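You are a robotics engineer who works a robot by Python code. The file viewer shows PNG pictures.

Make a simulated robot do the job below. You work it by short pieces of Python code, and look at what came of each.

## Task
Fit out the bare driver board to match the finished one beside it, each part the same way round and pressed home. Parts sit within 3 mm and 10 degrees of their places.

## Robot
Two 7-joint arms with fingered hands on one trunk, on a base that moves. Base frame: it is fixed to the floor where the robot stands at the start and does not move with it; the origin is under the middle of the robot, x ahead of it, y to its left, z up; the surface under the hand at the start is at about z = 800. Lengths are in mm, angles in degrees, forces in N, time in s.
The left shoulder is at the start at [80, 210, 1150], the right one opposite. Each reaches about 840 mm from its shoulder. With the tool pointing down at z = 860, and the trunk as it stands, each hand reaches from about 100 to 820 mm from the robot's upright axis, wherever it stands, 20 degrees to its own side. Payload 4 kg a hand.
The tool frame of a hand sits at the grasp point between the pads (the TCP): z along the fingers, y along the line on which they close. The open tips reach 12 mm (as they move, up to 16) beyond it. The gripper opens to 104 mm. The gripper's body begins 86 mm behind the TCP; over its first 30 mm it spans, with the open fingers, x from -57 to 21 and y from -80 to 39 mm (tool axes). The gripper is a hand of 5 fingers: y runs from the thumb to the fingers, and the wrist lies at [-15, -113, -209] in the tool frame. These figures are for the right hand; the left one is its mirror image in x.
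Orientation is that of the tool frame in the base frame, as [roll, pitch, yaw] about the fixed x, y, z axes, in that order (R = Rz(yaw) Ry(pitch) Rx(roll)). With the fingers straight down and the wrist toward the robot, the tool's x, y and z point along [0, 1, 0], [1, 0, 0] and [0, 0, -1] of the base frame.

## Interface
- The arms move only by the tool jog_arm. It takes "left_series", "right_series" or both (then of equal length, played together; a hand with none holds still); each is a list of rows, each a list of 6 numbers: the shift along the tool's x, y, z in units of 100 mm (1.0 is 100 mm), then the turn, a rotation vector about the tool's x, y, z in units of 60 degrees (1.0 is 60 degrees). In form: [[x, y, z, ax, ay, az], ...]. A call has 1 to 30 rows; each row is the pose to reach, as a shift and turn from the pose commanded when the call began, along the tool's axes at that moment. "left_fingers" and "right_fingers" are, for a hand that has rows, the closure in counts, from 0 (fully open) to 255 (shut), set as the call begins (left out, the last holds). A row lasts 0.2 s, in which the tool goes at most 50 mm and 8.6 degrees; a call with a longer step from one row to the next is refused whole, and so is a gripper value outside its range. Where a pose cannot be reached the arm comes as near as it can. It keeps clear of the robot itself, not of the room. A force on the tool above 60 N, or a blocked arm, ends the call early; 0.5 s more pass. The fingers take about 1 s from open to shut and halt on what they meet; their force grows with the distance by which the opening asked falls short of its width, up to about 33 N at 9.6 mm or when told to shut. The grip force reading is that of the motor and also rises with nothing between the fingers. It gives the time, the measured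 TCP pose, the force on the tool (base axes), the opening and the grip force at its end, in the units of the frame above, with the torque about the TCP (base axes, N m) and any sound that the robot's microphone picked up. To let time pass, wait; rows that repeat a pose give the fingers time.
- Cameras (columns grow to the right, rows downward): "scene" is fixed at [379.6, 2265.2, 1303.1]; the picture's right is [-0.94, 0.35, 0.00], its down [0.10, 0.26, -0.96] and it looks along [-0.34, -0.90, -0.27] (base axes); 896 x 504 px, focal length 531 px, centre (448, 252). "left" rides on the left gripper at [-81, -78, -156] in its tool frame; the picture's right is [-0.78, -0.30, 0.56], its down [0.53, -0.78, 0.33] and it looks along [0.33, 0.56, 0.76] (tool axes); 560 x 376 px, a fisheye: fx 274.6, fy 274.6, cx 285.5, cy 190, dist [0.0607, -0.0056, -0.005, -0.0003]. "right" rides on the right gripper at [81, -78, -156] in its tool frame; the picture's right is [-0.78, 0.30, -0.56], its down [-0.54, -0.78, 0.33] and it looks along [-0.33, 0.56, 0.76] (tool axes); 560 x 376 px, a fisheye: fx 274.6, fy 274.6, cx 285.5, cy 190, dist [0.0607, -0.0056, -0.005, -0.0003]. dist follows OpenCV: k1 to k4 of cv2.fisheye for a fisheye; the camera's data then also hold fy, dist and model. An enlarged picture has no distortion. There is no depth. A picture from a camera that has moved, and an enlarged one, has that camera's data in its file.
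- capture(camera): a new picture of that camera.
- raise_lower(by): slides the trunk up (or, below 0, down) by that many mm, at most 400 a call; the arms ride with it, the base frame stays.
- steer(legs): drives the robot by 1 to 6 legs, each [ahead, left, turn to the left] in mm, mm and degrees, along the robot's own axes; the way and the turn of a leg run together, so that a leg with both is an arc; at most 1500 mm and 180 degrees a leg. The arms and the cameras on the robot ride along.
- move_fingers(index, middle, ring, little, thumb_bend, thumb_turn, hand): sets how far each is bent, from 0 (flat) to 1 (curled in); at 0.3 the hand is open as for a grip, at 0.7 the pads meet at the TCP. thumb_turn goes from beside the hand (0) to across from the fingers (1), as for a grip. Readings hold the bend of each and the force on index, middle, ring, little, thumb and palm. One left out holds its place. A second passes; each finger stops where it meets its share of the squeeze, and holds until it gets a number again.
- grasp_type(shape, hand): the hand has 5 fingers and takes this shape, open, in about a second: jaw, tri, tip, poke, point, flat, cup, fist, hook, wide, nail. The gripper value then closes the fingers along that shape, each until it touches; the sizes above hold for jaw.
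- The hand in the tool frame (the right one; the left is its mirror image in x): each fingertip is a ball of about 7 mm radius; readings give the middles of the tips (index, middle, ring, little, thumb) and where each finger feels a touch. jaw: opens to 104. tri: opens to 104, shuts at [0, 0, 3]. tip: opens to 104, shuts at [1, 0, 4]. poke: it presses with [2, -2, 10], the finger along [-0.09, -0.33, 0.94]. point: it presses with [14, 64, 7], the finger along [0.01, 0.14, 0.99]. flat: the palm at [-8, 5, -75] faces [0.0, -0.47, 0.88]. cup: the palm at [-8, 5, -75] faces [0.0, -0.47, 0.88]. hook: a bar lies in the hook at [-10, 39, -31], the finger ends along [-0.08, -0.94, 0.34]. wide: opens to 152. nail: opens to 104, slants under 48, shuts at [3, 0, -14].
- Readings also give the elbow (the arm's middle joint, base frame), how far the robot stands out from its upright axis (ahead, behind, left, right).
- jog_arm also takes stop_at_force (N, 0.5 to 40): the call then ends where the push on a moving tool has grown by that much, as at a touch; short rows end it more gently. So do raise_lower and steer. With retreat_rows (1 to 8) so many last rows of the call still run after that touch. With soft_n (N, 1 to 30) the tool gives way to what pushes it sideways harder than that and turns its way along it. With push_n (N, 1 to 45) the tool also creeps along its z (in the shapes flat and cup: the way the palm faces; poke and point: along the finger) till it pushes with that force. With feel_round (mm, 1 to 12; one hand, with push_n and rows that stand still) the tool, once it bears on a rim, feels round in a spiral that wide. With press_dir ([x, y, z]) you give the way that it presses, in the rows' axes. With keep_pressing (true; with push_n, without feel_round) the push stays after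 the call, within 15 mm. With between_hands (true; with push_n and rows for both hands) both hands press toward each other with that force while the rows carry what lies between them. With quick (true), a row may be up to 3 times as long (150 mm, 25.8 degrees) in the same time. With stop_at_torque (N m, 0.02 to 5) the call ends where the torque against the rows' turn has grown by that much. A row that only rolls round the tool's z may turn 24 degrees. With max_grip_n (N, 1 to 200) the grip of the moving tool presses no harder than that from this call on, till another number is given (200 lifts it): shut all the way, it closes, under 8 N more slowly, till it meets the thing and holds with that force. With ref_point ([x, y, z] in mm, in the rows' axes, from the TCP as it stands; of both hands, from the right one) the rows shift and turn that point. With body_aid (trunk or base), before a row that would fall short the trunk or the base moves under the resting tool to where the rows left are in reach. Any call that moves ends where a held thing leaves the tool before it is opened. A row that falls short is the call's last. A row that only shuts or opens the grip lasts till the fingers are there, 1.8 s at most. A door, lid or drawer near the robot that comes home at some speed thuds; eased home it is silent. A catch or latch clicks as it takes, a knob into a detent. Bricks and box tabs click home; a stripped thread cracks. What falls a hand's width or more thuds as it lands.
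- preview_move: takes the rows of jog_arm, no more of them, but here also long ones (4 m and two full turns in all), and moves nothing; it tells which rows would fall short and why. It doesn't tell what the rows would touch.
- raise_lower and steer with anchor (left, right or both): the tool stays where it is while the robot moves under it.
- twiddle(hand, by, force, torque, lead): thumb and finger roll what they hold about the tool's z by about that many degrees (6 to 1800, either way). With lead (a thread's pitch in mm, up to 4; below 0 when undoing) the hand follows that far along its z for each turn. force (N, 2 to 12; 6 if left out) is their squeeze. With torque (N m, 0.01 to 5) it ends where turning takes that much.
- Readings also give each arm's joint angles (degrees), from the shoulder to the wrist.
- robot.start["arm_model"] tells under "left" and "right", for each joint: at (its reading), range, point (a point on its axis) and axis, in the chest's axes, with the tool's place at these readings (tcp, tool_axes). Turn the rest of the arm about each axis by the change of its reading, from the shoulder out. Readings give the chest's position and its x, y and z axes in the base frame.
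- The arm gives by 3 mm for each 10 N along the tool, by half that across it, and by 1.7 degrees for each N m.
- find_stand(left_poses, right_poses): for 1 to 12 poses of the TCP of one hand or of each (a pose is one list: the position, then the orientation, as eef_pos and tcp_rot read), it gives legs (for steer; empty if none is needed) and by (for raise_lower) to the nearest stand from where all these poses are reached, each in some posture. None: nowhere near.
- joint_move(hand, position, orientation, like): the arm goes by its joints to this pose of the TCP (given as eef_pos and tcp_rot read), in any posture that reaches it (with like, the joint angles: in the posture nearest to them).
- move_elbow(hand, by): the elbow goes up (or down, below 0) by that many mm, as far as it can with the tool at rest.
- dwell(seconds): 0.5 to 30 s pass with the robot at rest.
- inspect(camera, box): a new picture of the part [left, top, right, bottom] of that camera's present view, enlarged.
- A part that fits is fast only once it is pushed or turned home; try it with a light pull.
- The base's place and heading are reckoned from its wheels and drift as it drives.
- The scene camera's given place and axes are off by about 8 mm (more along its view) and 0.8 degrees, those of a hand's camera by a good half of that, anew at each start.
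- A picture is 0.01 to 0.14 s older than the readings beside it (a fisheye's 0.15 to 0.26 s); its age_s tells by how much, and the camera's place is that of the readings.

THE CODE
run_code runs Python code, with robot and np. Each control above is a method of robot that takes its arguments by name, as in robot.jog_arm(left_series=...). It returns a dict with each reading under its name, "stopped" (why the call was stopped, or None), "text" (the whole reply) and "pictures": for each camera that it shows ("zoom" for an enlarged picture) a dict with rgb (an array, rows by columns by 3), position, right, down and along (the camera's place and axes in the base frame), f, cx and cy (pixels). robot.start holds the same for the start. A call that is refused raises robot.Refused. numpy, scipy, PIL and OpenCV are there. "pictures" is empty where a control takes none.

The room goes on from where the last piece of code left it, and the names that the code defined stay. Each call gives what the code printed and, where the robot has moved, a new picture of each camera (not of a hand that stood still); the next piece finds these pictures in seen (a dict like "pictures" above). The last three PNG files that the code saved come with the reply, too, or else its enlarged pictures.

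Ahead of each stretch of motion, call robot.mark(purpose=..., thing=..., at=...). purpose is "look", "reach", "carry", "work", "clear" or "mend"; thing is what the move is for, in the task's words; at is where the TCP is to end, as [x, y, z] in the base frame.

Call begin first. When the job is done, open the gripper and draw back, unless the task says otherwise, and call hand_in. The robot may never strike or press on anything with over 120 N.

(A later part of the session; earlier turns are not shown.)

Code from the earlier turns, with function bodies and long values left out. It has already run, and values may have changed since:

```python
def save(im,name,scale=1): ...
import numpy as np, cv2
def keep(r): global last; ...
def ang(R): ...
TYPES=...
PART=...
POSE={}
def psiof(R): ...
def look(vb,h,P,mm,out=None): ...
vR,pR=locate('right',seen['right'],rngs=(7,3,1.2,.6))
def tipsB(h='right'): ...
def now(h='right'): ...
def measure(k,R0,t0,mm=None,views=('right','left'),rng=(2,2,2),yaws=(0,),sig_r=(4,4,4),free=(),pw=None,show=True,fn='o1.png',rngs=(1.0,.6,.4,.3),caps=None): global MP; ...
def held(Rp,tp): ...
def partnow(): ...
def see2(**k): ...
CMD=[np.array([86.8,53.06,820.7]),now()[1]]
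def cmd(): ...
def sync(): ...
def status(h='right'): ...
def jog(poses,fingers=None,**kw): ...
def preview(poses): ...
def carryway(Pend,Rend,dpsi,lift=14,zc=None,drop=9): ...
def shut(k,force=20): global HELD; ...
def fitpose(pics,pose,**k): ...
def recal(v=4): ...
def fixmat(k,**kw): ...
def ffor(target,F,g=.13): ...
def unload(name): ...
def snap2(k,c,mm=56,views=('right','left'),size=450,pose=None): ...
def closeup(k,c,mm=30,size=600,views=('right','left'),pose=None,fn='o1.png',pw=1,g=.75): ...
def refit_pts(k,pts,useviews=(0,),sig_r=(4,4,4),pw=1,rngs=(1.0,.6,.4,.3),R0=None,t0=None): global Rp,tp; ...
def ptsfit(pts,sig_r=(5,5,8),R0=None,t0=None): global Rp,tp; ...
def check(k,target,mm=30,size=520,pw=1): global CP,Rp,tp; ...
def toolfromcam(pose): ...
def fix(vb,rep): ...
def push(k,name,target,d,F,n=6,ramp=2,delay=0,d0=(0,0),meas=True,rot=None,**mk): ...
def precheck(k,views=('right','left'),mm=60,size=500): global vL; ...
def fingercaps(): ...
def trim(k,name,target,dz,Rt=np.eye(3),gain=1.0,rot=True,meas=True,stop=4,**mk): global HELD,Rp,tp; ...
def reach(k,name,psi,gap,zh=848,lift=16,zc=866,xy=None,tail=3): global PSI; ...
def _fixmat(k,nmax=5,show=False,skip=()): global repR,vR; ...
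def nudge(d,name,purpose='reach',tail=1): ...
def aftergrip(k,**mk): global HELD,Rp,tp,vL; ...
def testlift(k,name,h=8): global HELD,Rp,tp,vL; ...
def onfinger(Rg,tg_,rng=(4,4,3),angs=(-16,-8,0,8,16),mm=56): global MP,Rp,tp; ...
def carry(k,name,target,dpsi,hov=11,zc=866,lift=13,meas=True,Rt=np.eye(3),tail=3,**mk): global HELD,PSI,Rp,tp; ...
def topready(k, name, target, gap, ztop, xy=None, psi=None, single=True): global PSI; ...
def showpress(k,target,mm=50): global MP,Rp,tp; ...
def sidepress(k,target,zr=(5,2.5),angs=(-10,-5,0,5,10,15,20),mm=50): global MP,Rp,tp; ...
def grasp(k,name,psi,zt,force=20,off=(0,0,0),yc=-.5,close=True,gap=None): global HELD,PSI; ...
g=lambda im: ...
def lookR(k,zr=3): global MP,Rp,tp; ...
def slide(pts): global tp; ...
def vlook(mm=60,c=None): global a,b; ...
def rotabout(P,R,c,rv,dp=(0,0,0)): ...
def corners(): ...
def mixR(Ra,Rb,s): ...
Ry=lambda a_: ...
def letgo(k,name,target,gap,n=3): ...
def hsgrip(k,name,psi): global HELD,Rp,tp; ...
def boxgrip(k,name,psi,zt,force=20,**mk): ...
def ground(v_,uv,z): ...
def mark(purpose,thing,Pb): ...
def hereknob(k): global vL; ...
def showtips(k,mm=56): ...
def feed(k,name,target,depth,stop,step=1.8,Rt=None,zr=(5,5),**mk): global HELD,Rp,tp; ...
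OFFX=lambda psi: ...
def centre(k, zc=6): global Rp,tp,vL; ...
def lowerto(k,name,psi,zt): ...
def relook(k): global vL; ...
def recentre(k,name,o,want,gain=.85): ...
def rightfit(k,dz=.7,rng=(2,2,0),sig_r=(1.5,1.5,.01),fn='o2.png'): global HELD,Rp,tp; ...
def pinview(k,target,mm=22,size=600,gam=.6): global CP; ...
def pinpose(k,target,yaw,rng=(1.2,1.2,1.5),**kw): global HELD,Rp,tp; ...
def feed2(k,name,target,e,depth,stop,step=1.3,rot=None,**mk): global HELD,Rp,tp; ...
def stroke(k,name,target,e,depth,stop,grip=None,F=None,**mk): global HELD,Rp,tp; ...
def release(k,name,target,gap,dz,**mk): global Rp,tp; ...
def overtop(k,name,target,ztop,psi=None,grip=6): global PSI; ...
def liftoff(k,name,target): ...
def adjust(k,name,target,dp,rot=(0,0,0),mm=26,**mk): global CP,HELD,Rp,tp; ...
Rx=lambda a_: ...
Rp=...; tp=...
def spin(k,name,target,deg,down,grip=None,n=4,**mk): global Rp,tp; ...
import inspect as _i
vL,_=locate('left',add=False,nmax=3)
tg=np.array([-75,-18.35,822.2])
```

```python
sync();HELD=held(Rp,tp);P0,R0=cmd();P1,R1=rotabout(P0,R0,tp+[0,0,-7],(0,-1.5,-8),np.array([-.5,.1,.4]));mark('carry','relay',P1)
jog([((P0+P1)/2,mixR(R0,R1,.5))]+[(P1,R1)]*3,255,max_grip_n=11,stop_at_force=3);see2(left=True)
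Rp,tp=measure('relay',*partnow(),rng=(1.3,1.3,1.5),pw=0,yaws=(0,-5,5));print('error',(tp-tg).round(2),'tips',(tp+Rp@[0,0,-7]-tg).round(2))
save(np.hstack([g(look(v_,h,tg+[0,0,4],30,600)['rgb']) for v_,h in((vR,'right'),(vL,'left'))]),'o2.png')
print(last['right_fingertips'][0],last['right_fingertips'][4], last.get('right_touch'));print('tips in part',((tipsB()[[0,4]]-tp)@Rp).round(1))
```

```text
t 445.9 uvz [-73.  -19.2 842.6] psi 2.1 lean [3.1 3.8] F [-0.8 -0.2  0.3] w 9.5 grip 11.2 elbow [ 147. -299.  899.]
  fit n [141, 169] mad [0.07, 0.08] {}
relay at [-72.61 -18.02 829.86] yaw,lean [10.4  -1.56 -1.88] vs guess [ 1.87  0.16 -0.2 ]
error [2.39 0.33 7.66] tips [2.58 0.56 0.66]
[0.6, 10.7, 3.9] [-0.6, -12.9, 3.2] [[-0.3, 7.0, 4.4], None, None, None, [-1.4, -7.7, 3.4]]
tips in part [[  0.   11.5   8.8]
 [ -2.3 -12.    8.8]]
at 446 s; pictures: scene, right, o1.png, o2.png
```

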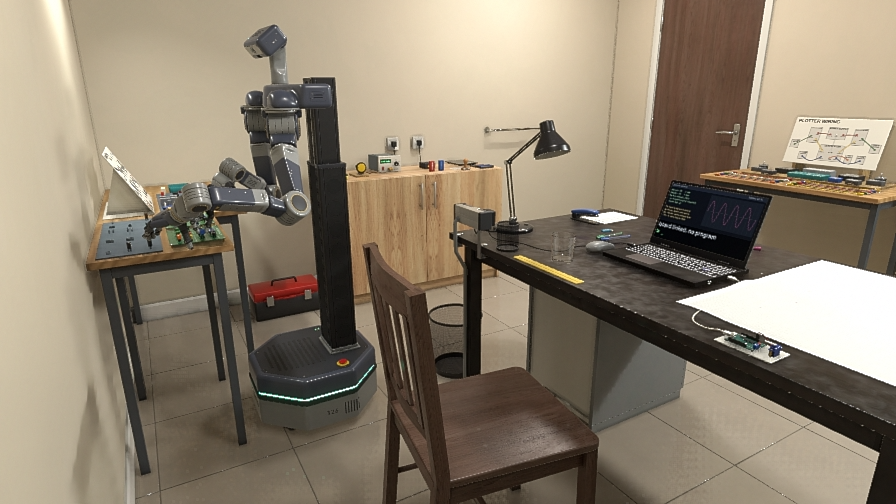

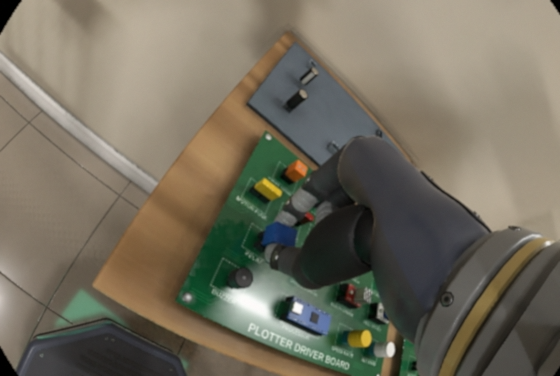

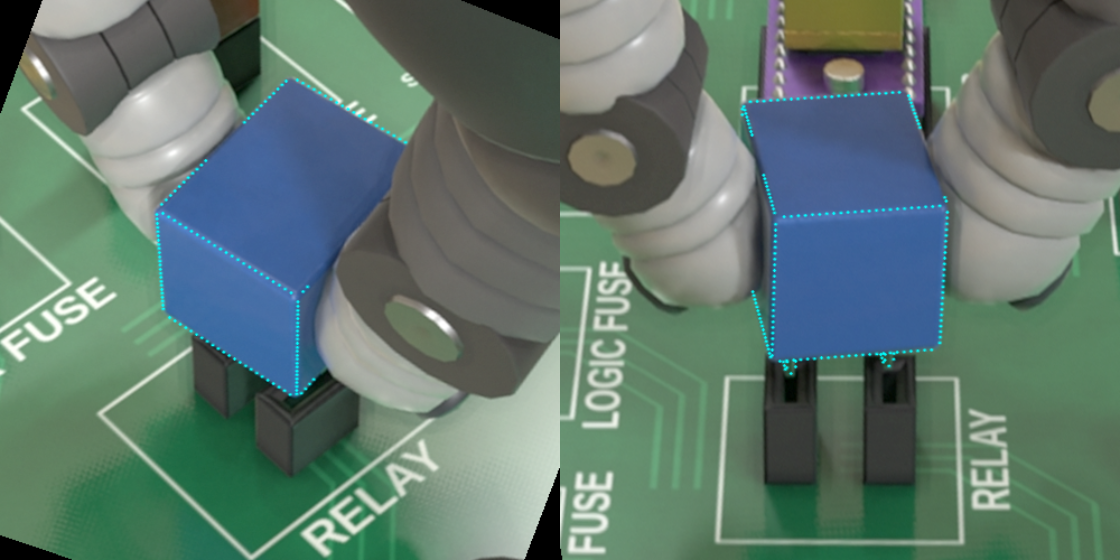

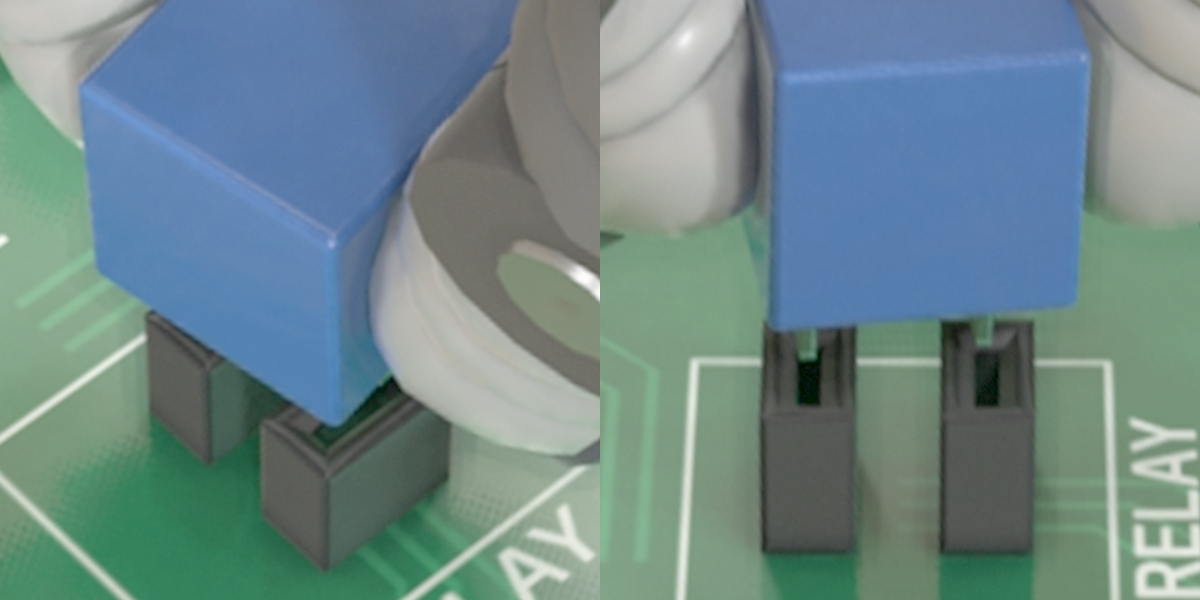

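```python
for i in range(4):
    keep(robot.dwell(seconds=.7));see2(left=True)
    Rp,tp=measure('relay',Rp,tp,rng=(1.3,1.3,.6),pw=0,yaws=(0,-5,5,-10),show=(i==3))
    print(last['time'] if 'time' in last else '',last['right_fingertips'][0],last['right_fingertips'][4],last.get('right_touch'),last['right_gripper_force'],[ (k_,v_) for k_,v_ in last.items() if 'bend' in k_ and 'right' in k_])
```

```text
fit n [142, 168] mad [0.07, 0.07] {}
relay at [-73.34 -18.47 829.77] yaw,lean [10.51 -1.2  -1.7 ] vs guess [-0.73 -0.45 -0.08]
446.6 [0.6, 10.7, 3.9] [-0.6, -12.9, 3.2] [[1.4, 6.5, 4.0], None, None, None, [-0.6, -7.6, 3.4]] 11.0 [('right_bend', [0.66, 1.0, 1.0, 1.0, 0.66, 1.0])]
  fit n [151, 185] mad [0.06, 0.06] {}
relay at [-73.93 -18.7  829.76] yaw,lean [ 5.56 -0.96 -2.2 ] vs guess [-0.59 -0.22 -0.02]
447.3 [0.6, 10.7, 3.9] [0.4, -14.1, 2.7] [[1.0, 7.5, 3.9], None, None, None, [0.5, -7.5, 3.0]] 11.6 [('right_bend', [0.67, 1.0, 1.0, 1.0, 0.66, 1.0])]
  fit n [152, 181] mad [0.06, 0.06] {}
relay at [-73.9  -18.66 829.74] yaw,lean [ 5.59 -0.81 -2.24] vs guess [ 0.02  0.04 -0.02]
448.0 [0.6, 10.7, 3.9] [0.4, -14.1, 2.7] [[0.8, 6.8, 3.4], None, None, None, [0.9, -8.4, 2.8]] 10.7 [('right_bend', [0.67, 1.0, 1.0, 1.0, 0.66, 1.0])]
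  fit n [152, 184] mad [0.06, 0.07] {}
relay at [-73.91 -18.69 829.76] yaw,lean [ 5.52 -0.83 -2.14] vs guess [-0.   -0.02  0.02]
448.7 [0.6, 10.7, 3.9] [0.4, -14.1, 2.7] [[1.3, 7.1, 3.6], None, None, None, [-0.5, -8.2, 3.3]] 11.4 [('right_bend', [0.67, 1.0, 1.0, 1.0, 0.66, 1.0])]
at 449 s; pictures: scene, o1.png
```

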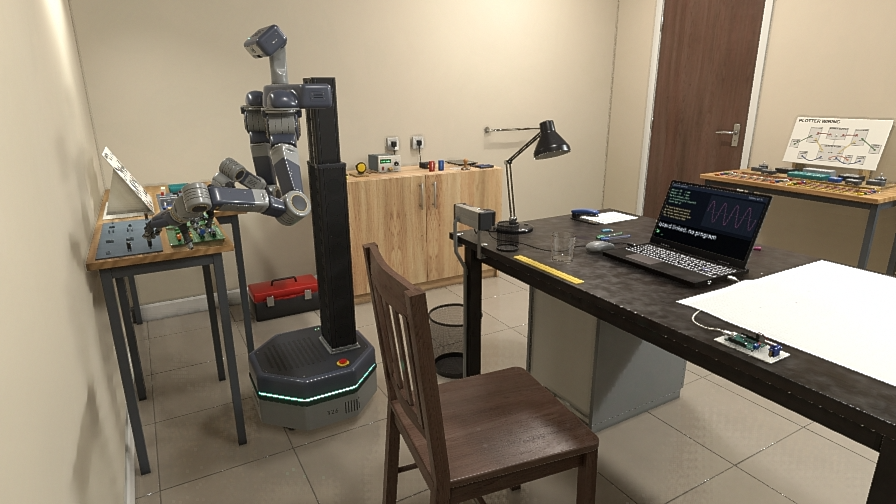

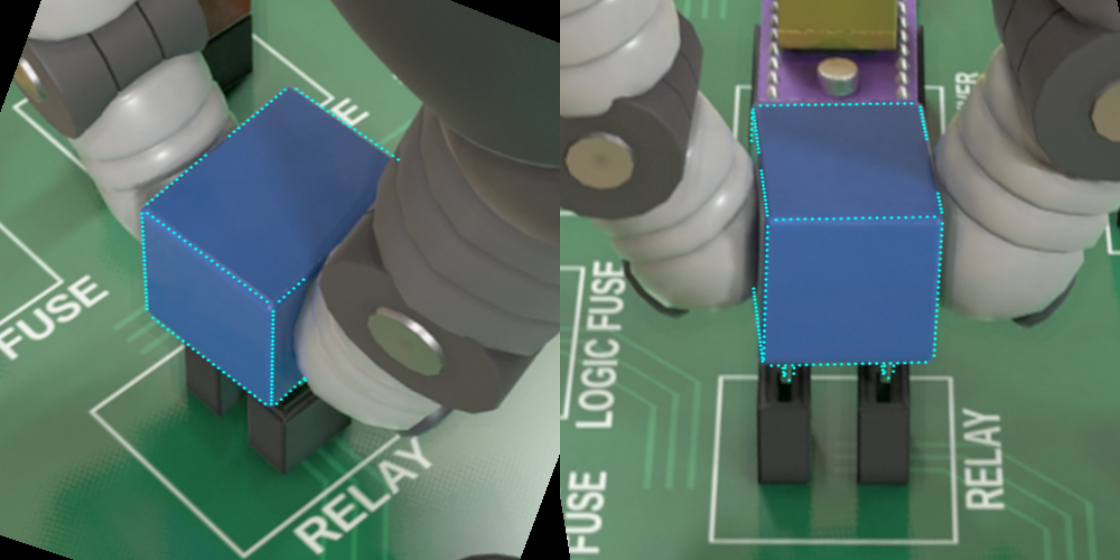

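```python
trim('relay','relay',tg,7.5,pw=0,yaws=(0,-5,5),gain=.85)
save(np.hstack([g(look(v_,h,tg+[0,0,4],30,600)['rgb']) for v_,h in((vR,'right'),(vL,'left'))]),'o2.png')
print(last['right_fingertips'][0],last['right_fingertips'][4]);print('tips in part',((tipsB()[[0,4]]-tp)@Rp).round(1))
```

```text
t 449.9 uvz [-75.  -17.5 842. ] psi -3.6 lean [2.3 1.5] F [-0.2 -1.3  0.3] w 8.7 grip 10.5 elbow [ 134. -298.  902.]
  fit n [154, 162] mad [0.06, 0.1] {}
relay at [-75.53 -18.41 829.84] yaw,lean [-6.48 -1.01  0.25] vs guess [-0.34  0.52 -0.15]
error to socket [-0.53 -0.06  7.64] hand-asked [-0.28 -0.46  0.28] asked move [-0.69  0.69 -0.08] in hand [ 0.81 -0.89 12.49]
[0.9, 11.6, 3.7] [1.0, -13.3, 3.2]
tips in part [[ -0.9  12.2   9.1]
 [  0.2 -12.7   8.9]]
at 450 s; pictures: scene, right, o1.png, o2.png
```

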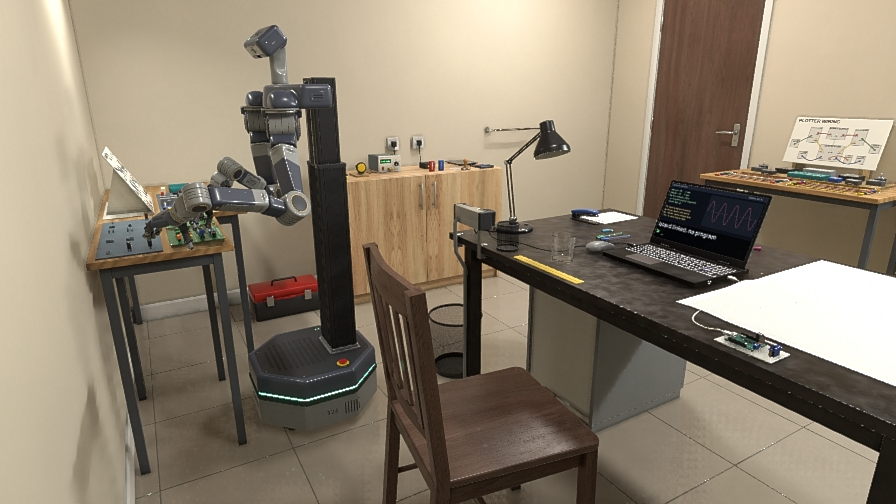

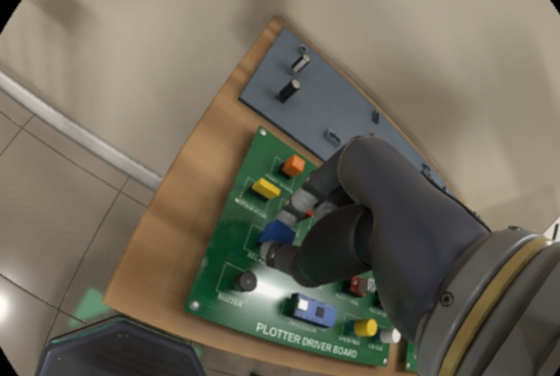

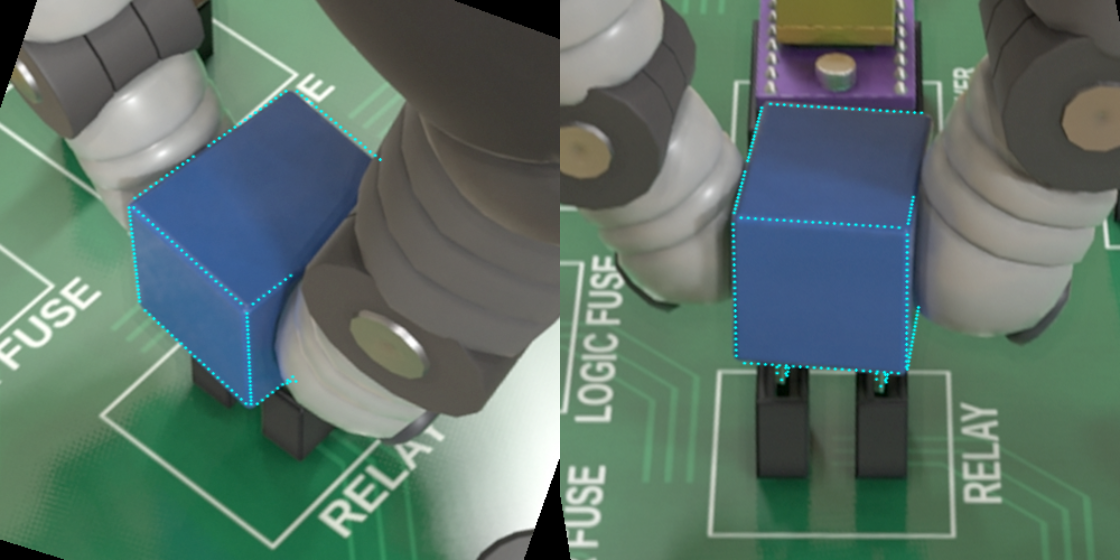

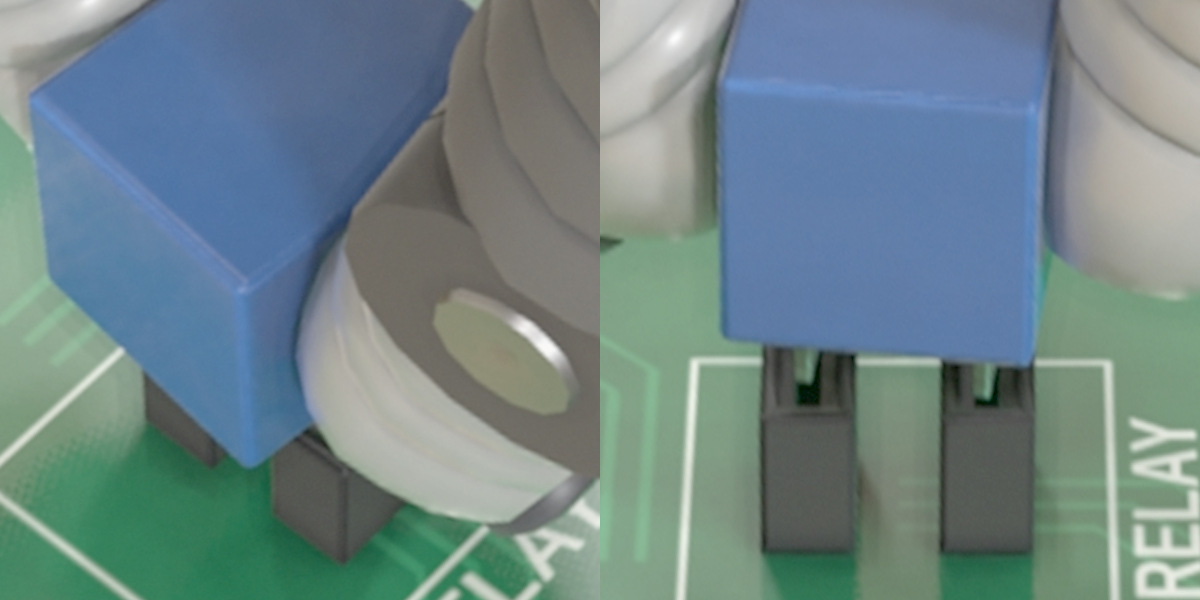

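```python
feed2('relay','relay',tg,np.array([.55,.05]),4.2,5,step=1.1,rot=(0,0,3.5),pw=0,yaws=(0,-5,5))
print(last['right_fingertips'][0],last['right_fingertips'][4])
save(np.hstack([g(look(v_,h,tg+[0,0,4],30,600)['rgb']) for v_,h in((vR,'right'),(vL,'left'))]),'o2.png')
```

```text
t 451.5 uvz [-75.6 -17.1 839.5] psi -0.2 lean [2.3 1.4] F [ 0.4 -0.6  2.4] w 9.9 grip 11.3 elbow [ 137. -299.  899.]
[-1.0, -0.98, 3.75] [[2.2, 8.5, 3.9], None, None, None, [1.0, -7.7, 3.4]]
  fit n [157, 183] mad [0.06, 0.06] {}
relay at [-75.56 -18.33 828.43] yaw,lean [-1.64 -0.75  0.27] vs guess [-0.56  0.02 -0.3 ]
error [-0.56  0.02  6.23] tips in part [[ -0.5  12.6   8.5]
 [ -0.2 -12.7   8.4]]
[0.7, 12.0, 3.9] [1.0, -13.3, 3.2]
at 452 s; pictures: scene, right, o1.png, o2.png
```

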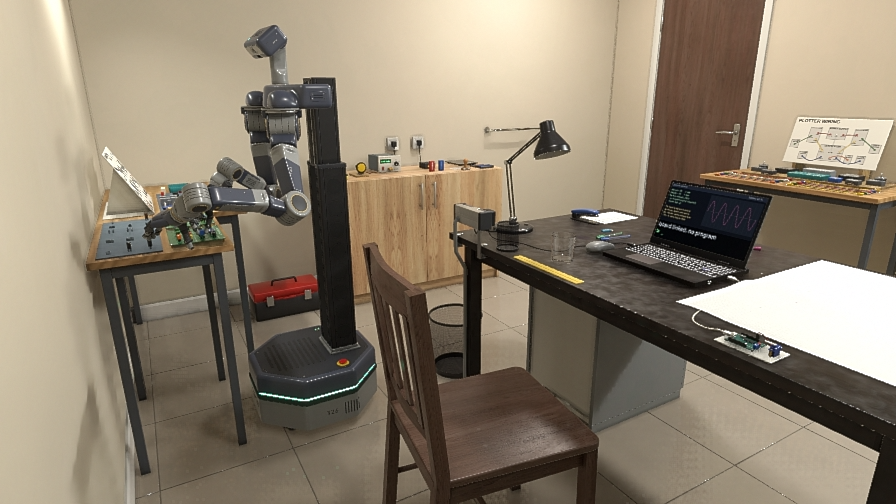

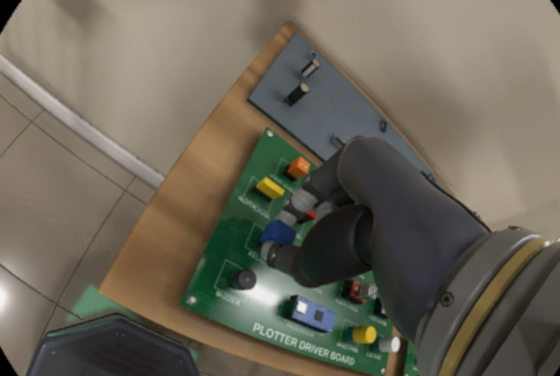

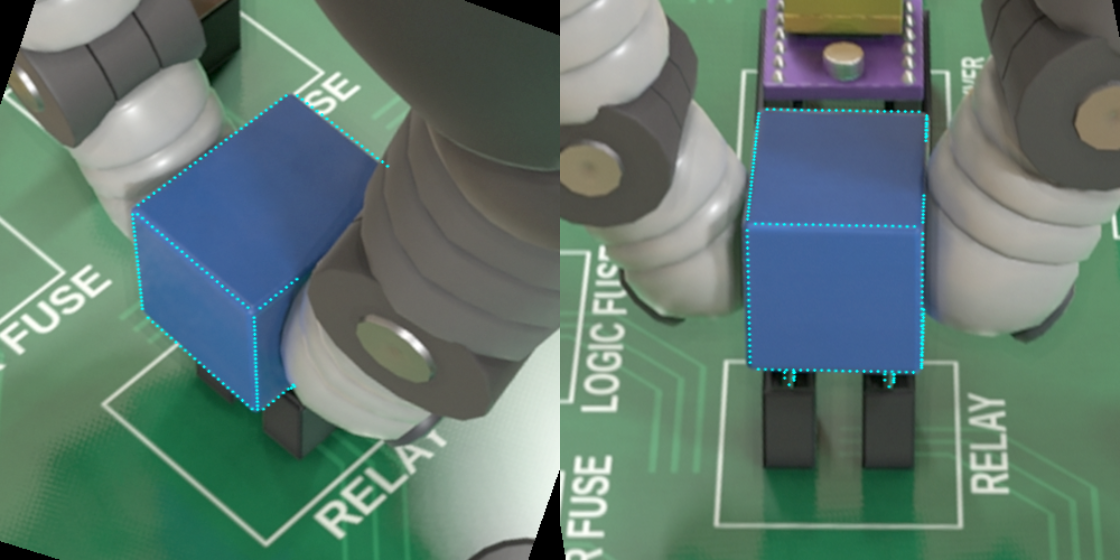

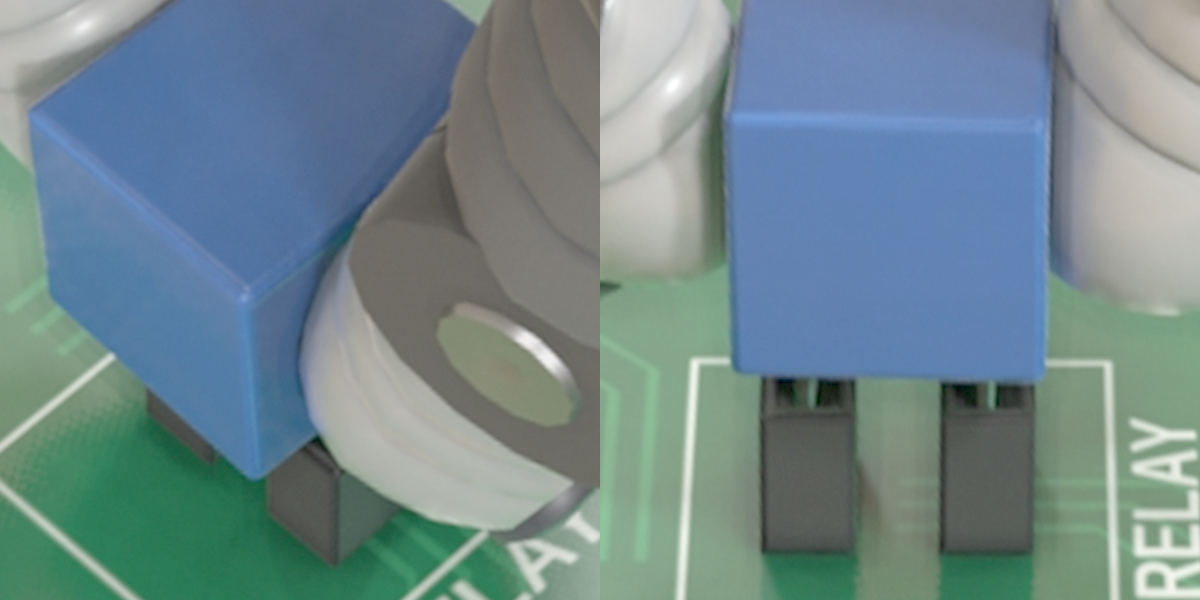

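```python
stroke('relay','relay',tg,np.array([.7,0.]),10,15,grip=20,F=8,pw=0,yaws=(0,-3,3))
print(last['right_fingertips'][0],last['right_fingertips'][4])
save(np.hstack([g(look(v_,h,tg+[0,0,4],30,600)['rgb']) for v_,h in((vR,'right'),(vL,'left'))]),'o2.png')
```

```text
t 454.3 uvz [-74.  -17.9 835.3] psi -0.3 lean [2.1 1.7] F [-2.  -2.   9.6] w 9.6 grip 19.9 elbow [ 145. -303.  899.]
   !! ['heard: snap']
[-1.16, 2.24, 11.26] [[0.5, 6.9, 4.2], None, None, None, [0.6, -7.8, 3.3]]
  fit n [155, 162] mad [0.06, 0.04] {}
relay at [-74.78 -18.53 823.49] yaw,lean [0.83 1.49 0.52] vs guess [ 0.22 -0.18  0.2 ]
error [ 0.22 -0.18  1.29] tips in part [[ -0.2  12.3   7.5]
 [ -0.6 -12.3   6.9]]
[1.1, 11.3, 3.5] [1.0, -13.3, 3.2]
at 454 s; pictures: scene, right, o1.png, o2.png
```

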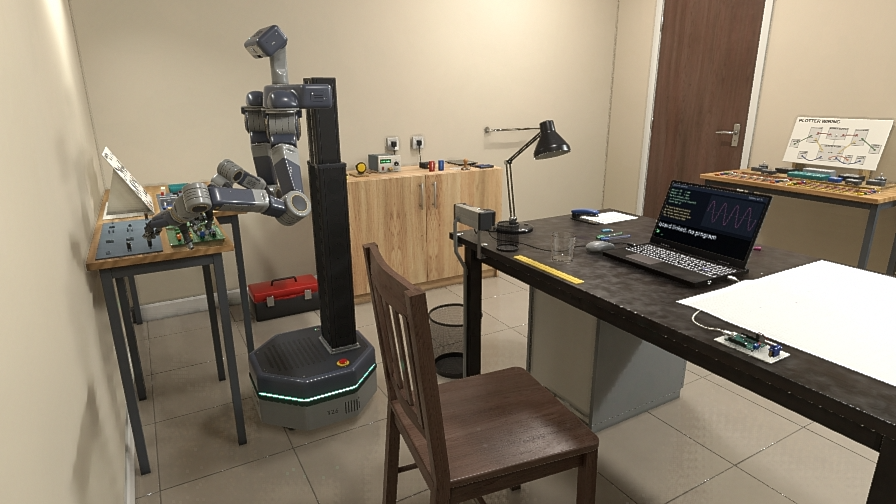

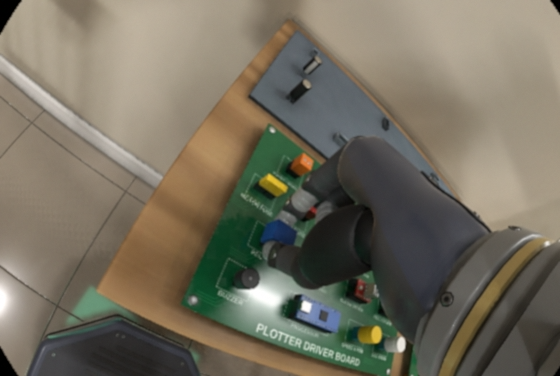

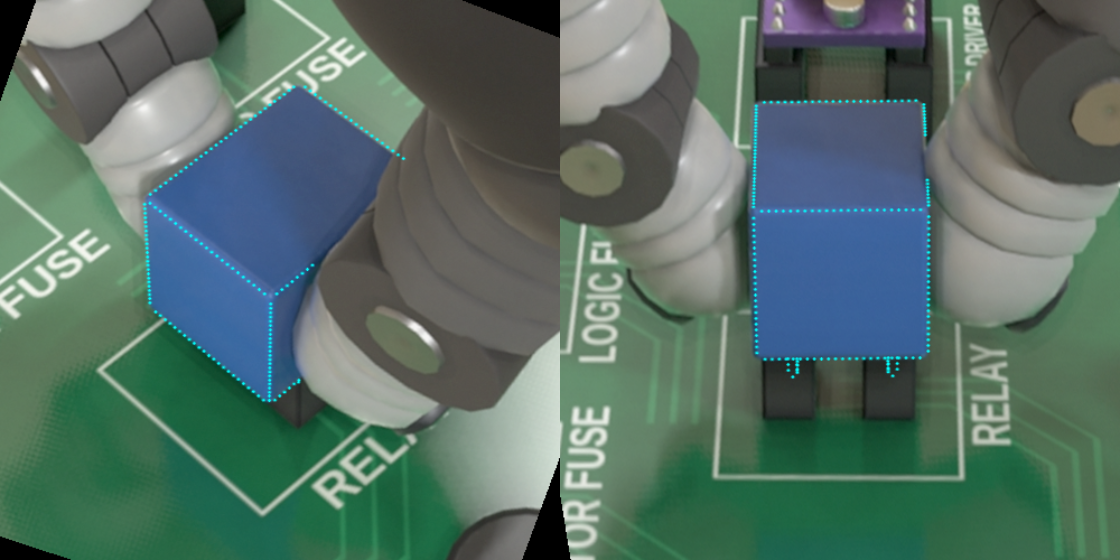

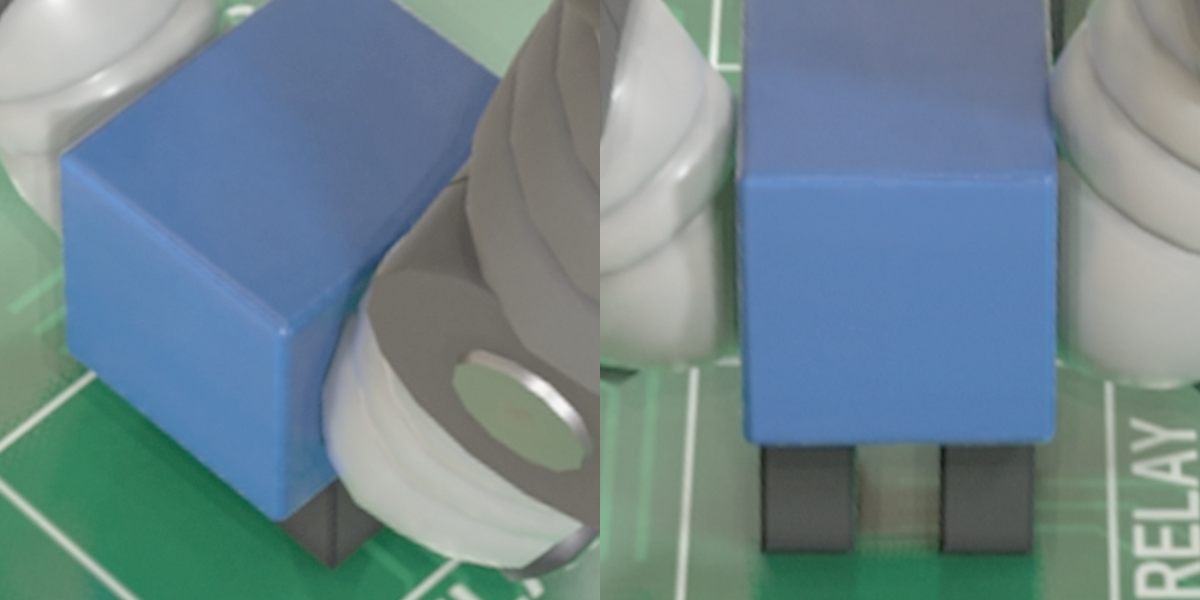

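```python
stroke('relay','relay',tg,np.array([-.4,.3]),4.8,9,F=6,pw=0,yaws=(0,-3,3))
save(np.hstack([g(look(v_,h,tg+[0,0,4],30,600)['rgb']) for v_,h in((vR,'right'),(vL,'left'))]),'o2.png')
```

```text
t 456.1 uvz [-75.5 -17.3 831.7] psi -0.1 lean [1.8 1.8] F [-0.2  0.3 16.3] w 9.7 grip 20.1 elbow [ 146. -303.  896.]
[-0.81, 0.57, 16.77] [[0.4, 7.5, 3.8], None, None, None, [1.3, -7.4, 2.7]]
  fit n [150, 159] mad [0.04, 0.04] {}
relay at [-74.92 -18.45 822.29] yaw,lean [1.14 0.71 0.31] vs guess [ 0.08 -0.1  -0.87]
error [ 0.08 -0.1   0.09] tips in part [[ -0.3  12.    7.2]
 [ -1.4 -11.6   7.1]]
at 456 s; pictures: scene, o1.png, o2.png
```

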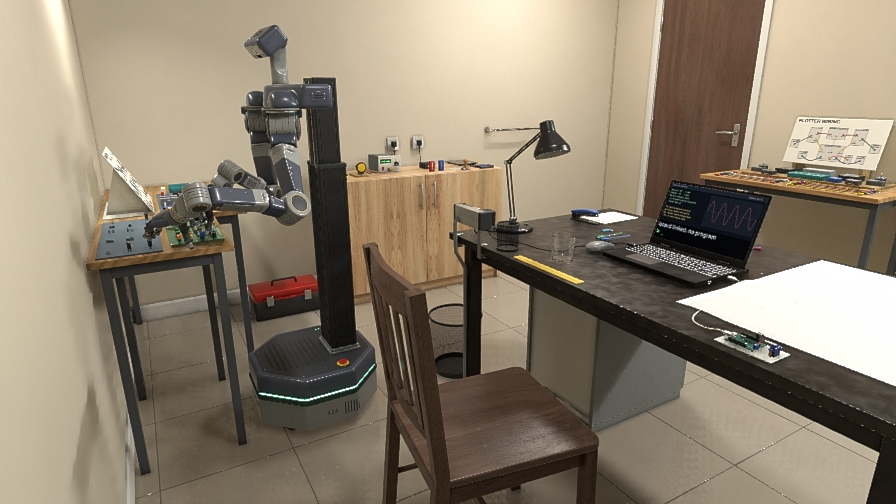

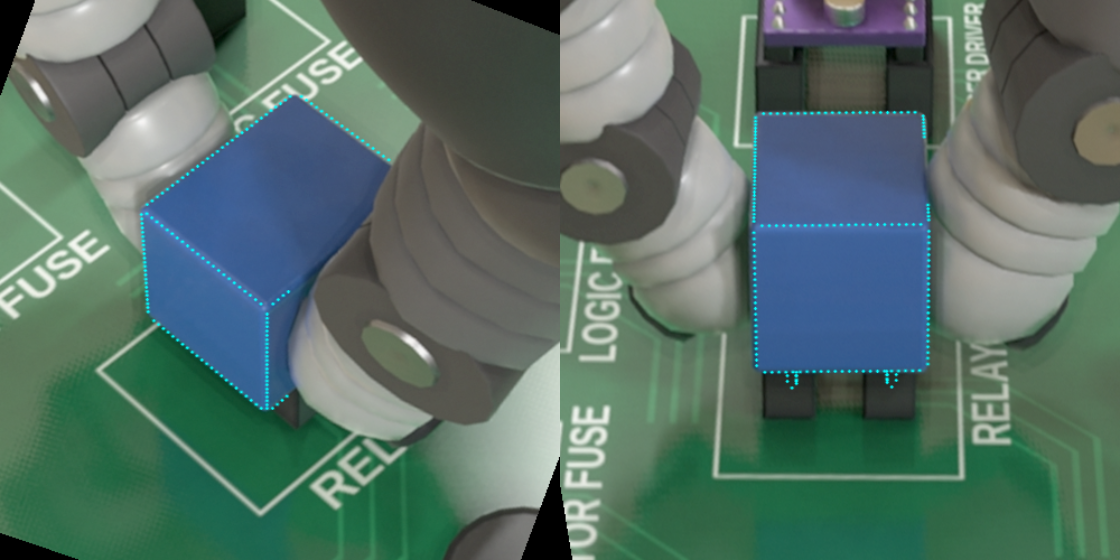

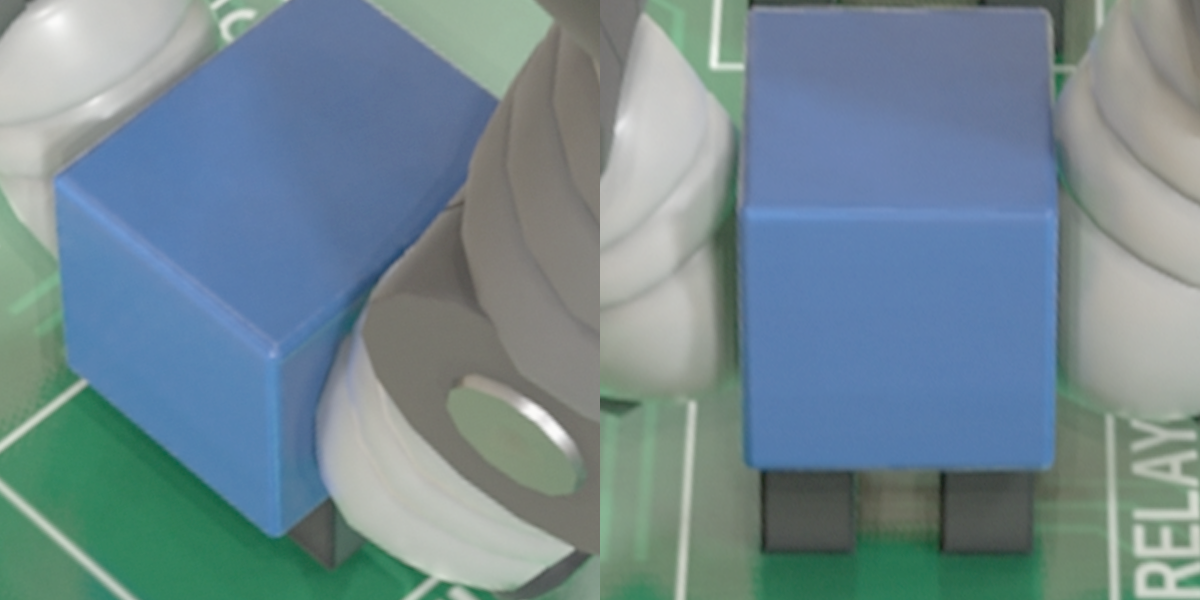

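```python
ims=[]
for c in ([-105,204.65,825],[-105,144.65,825],[375,144.65,825]):
    ims.append(g(look(vL,'left',np.array(c,float),44,400)['rgb']))
for c in ([-105,204.65,825],[-105,144.65,825]):
    ims.append(g(look(vR,'right',np.array(c,float),44,400)['rgb']))
save(np.hstack(ims),'o1.png')
for k_ in ('capA','capB','capF'): print(k_,PART[k_],ang(POSE[k_][0]),POSE[k_][1])
print(TYPES['cap'][1]); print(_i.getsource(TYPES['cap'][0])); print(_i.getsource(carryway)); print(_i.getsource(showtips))
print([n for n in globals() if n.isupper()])
```

```text
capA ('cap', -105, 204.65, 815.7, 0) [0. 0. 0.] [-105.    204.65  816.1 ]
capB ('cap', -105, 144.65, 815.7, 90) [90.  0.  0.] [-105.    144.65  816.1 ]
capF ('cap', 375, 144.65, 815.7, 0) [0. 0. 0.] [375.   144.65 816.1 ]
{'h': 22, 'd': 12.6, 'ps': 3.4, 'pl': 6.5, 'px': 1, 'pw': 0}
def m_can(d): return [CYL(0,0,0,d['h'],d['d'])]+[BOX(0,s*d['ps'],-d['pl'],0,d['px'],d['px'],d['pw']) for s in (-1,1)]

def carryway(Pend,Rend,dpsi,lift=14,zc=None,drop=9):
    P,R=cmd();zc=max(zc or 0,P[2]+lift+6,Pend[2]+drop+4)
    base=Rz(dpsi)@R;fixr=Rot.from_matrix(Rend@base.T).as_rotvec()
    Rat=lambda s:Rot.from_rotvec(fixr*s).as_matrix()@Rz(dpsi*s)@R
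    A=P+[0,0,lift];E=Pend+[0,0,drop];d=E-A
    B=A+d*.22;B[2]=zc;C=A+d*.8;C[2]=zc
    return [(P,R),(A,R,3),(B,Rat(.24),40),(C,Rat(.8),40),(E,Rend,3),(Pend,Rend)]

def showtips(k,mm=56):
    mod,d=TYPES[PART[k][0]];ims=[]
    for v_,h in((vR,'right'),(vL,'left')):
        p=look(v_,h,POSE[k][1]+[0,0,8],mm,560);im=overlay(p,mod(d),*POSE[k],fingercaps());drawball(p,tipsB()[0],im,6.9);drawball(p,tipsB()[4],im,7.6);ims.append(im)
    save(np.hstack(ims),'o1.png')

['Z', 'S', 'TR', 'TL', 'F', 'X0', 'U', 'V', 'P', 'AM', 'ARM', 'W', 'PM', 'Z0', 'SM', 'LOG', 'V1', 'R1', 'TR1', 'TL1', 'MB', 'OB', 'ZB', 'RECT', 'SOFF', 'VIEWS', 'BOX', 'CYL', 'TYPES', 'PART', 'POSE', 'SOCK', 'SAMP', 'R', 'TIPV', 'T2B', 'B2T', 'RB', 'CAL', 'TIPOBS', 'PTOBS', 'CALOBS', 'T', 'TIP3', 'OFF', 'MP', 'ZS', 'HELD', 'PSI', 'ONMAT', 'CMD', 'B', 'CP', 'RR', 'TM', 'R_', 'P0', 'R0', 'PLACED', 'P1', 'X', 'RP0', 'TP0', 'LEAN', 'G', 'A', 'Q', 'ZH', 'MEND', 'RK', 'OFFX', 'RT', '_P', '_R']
at 456 s; pictures: o1.png
```

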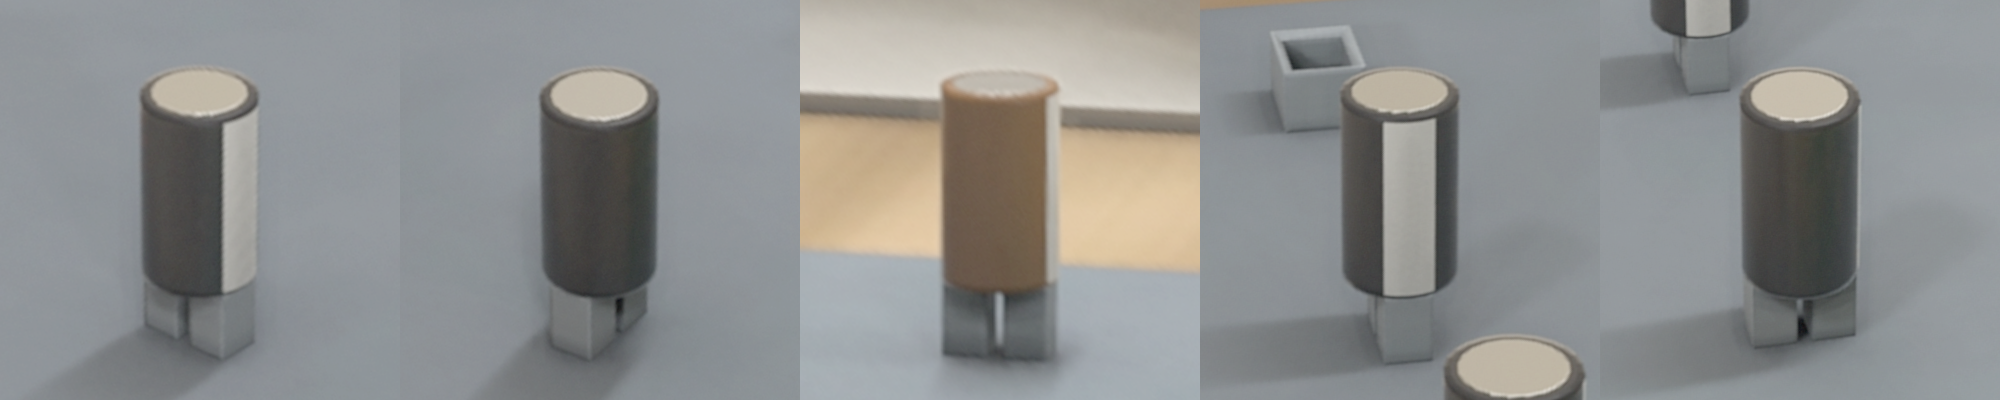

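```python
P,R=now();CMD[0][2]=P[2]-.42*16.5
letgo('relay','relay',tg,24,n=3)
PSI=psiof(now()[1]);print(PSI)
print(reach('capF','brown capacitor',0,24,zh=856,lift=18,zc=872))
ims=[]
for u_ in (250,302,354):
    try: ims.append(g(look(vR,'right',np.array([u_,17.65,830.]),44,400)['rgb']))
    except Exception as e_: print(e_)
save(np.hstack(ims),'o2.png')
```

```text
t 457.2 uvz [-71.6 -18.2 831. ] psi -0.3 lean [2.5 1.5] F [ 0.4  0.  -0.2] w 22.3 grip 0.1 elbow [ 146. -303.  896.]
-0.3171278735484719
t 461.1 uvz [374.4 142.7 858. ] psi 0.0 lean [ 0.8 -0.2] F [-0.3  0.5 -0.6] w 23.6 grip 0.0 elbow [ 179. -145.  942.]
mat fix [-1.67  0.73 -0.28  0.01  0.02  0.05] [('capF', 0.01)]
hand - asked [-1.71 -1.13  1.32]
True
at 461 s; pictures: scene, right, o1.png, o2.png
```

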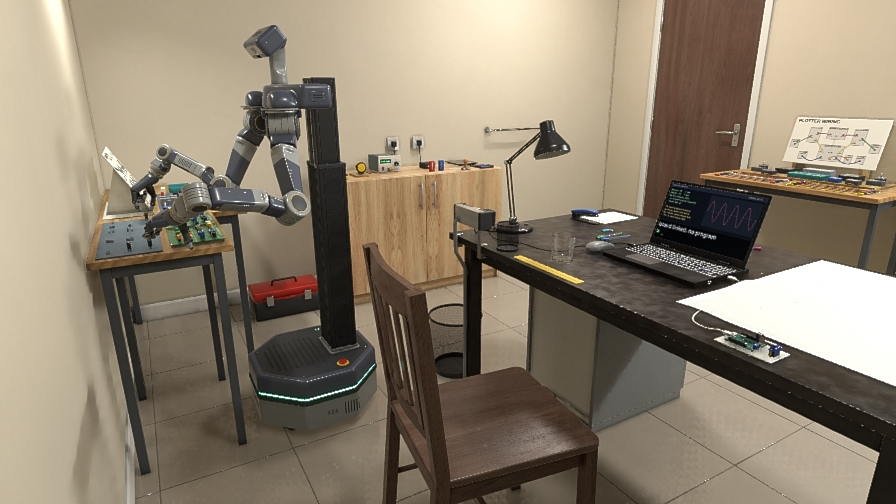

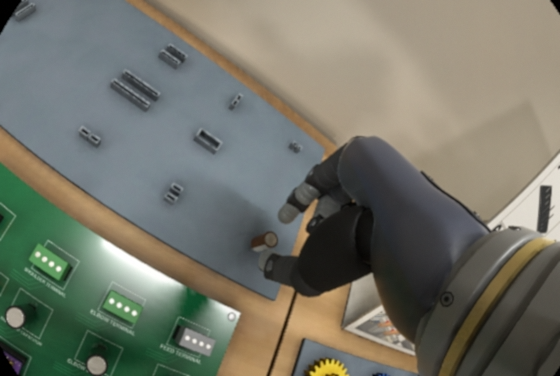

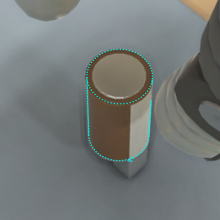

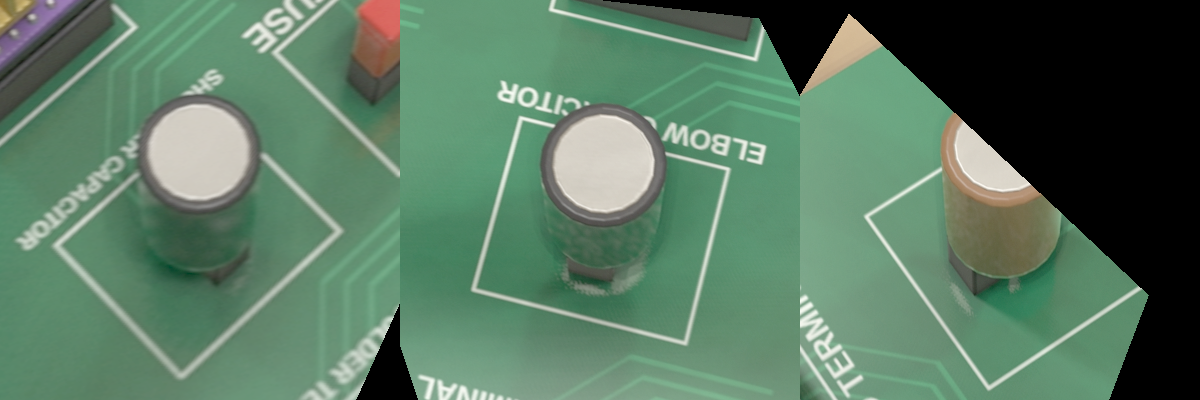

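```python
o=lowerto('capF','brown capacitor',0,831.5)
ims=[g(look(vL,'left',np.array([u_,17.65,835.]),40,400)['rgb']) for u_ in (250,302,354)];save(np.hstack(ims),'o2.png')
```

```text
t 462.8 uvz [377.5 146.6 829.3] psi -0.1 lean [-0.3 -0.1] F [0.1 0.1 0. ] w 23.6 grip 0.0 elbow [ 175. -152.  935.]
mat fix [-0.25  0.73  0.22  0.01  0.    0.02] [('capF', 0.0)]
part in tool axes [ 2.14 -1.85 13.67] tips [0.2, 18.9, 4.0] [-0.9, -18.8, 3.0]
at 463 s; pictures: scene, right, o1.png, o2.png
```

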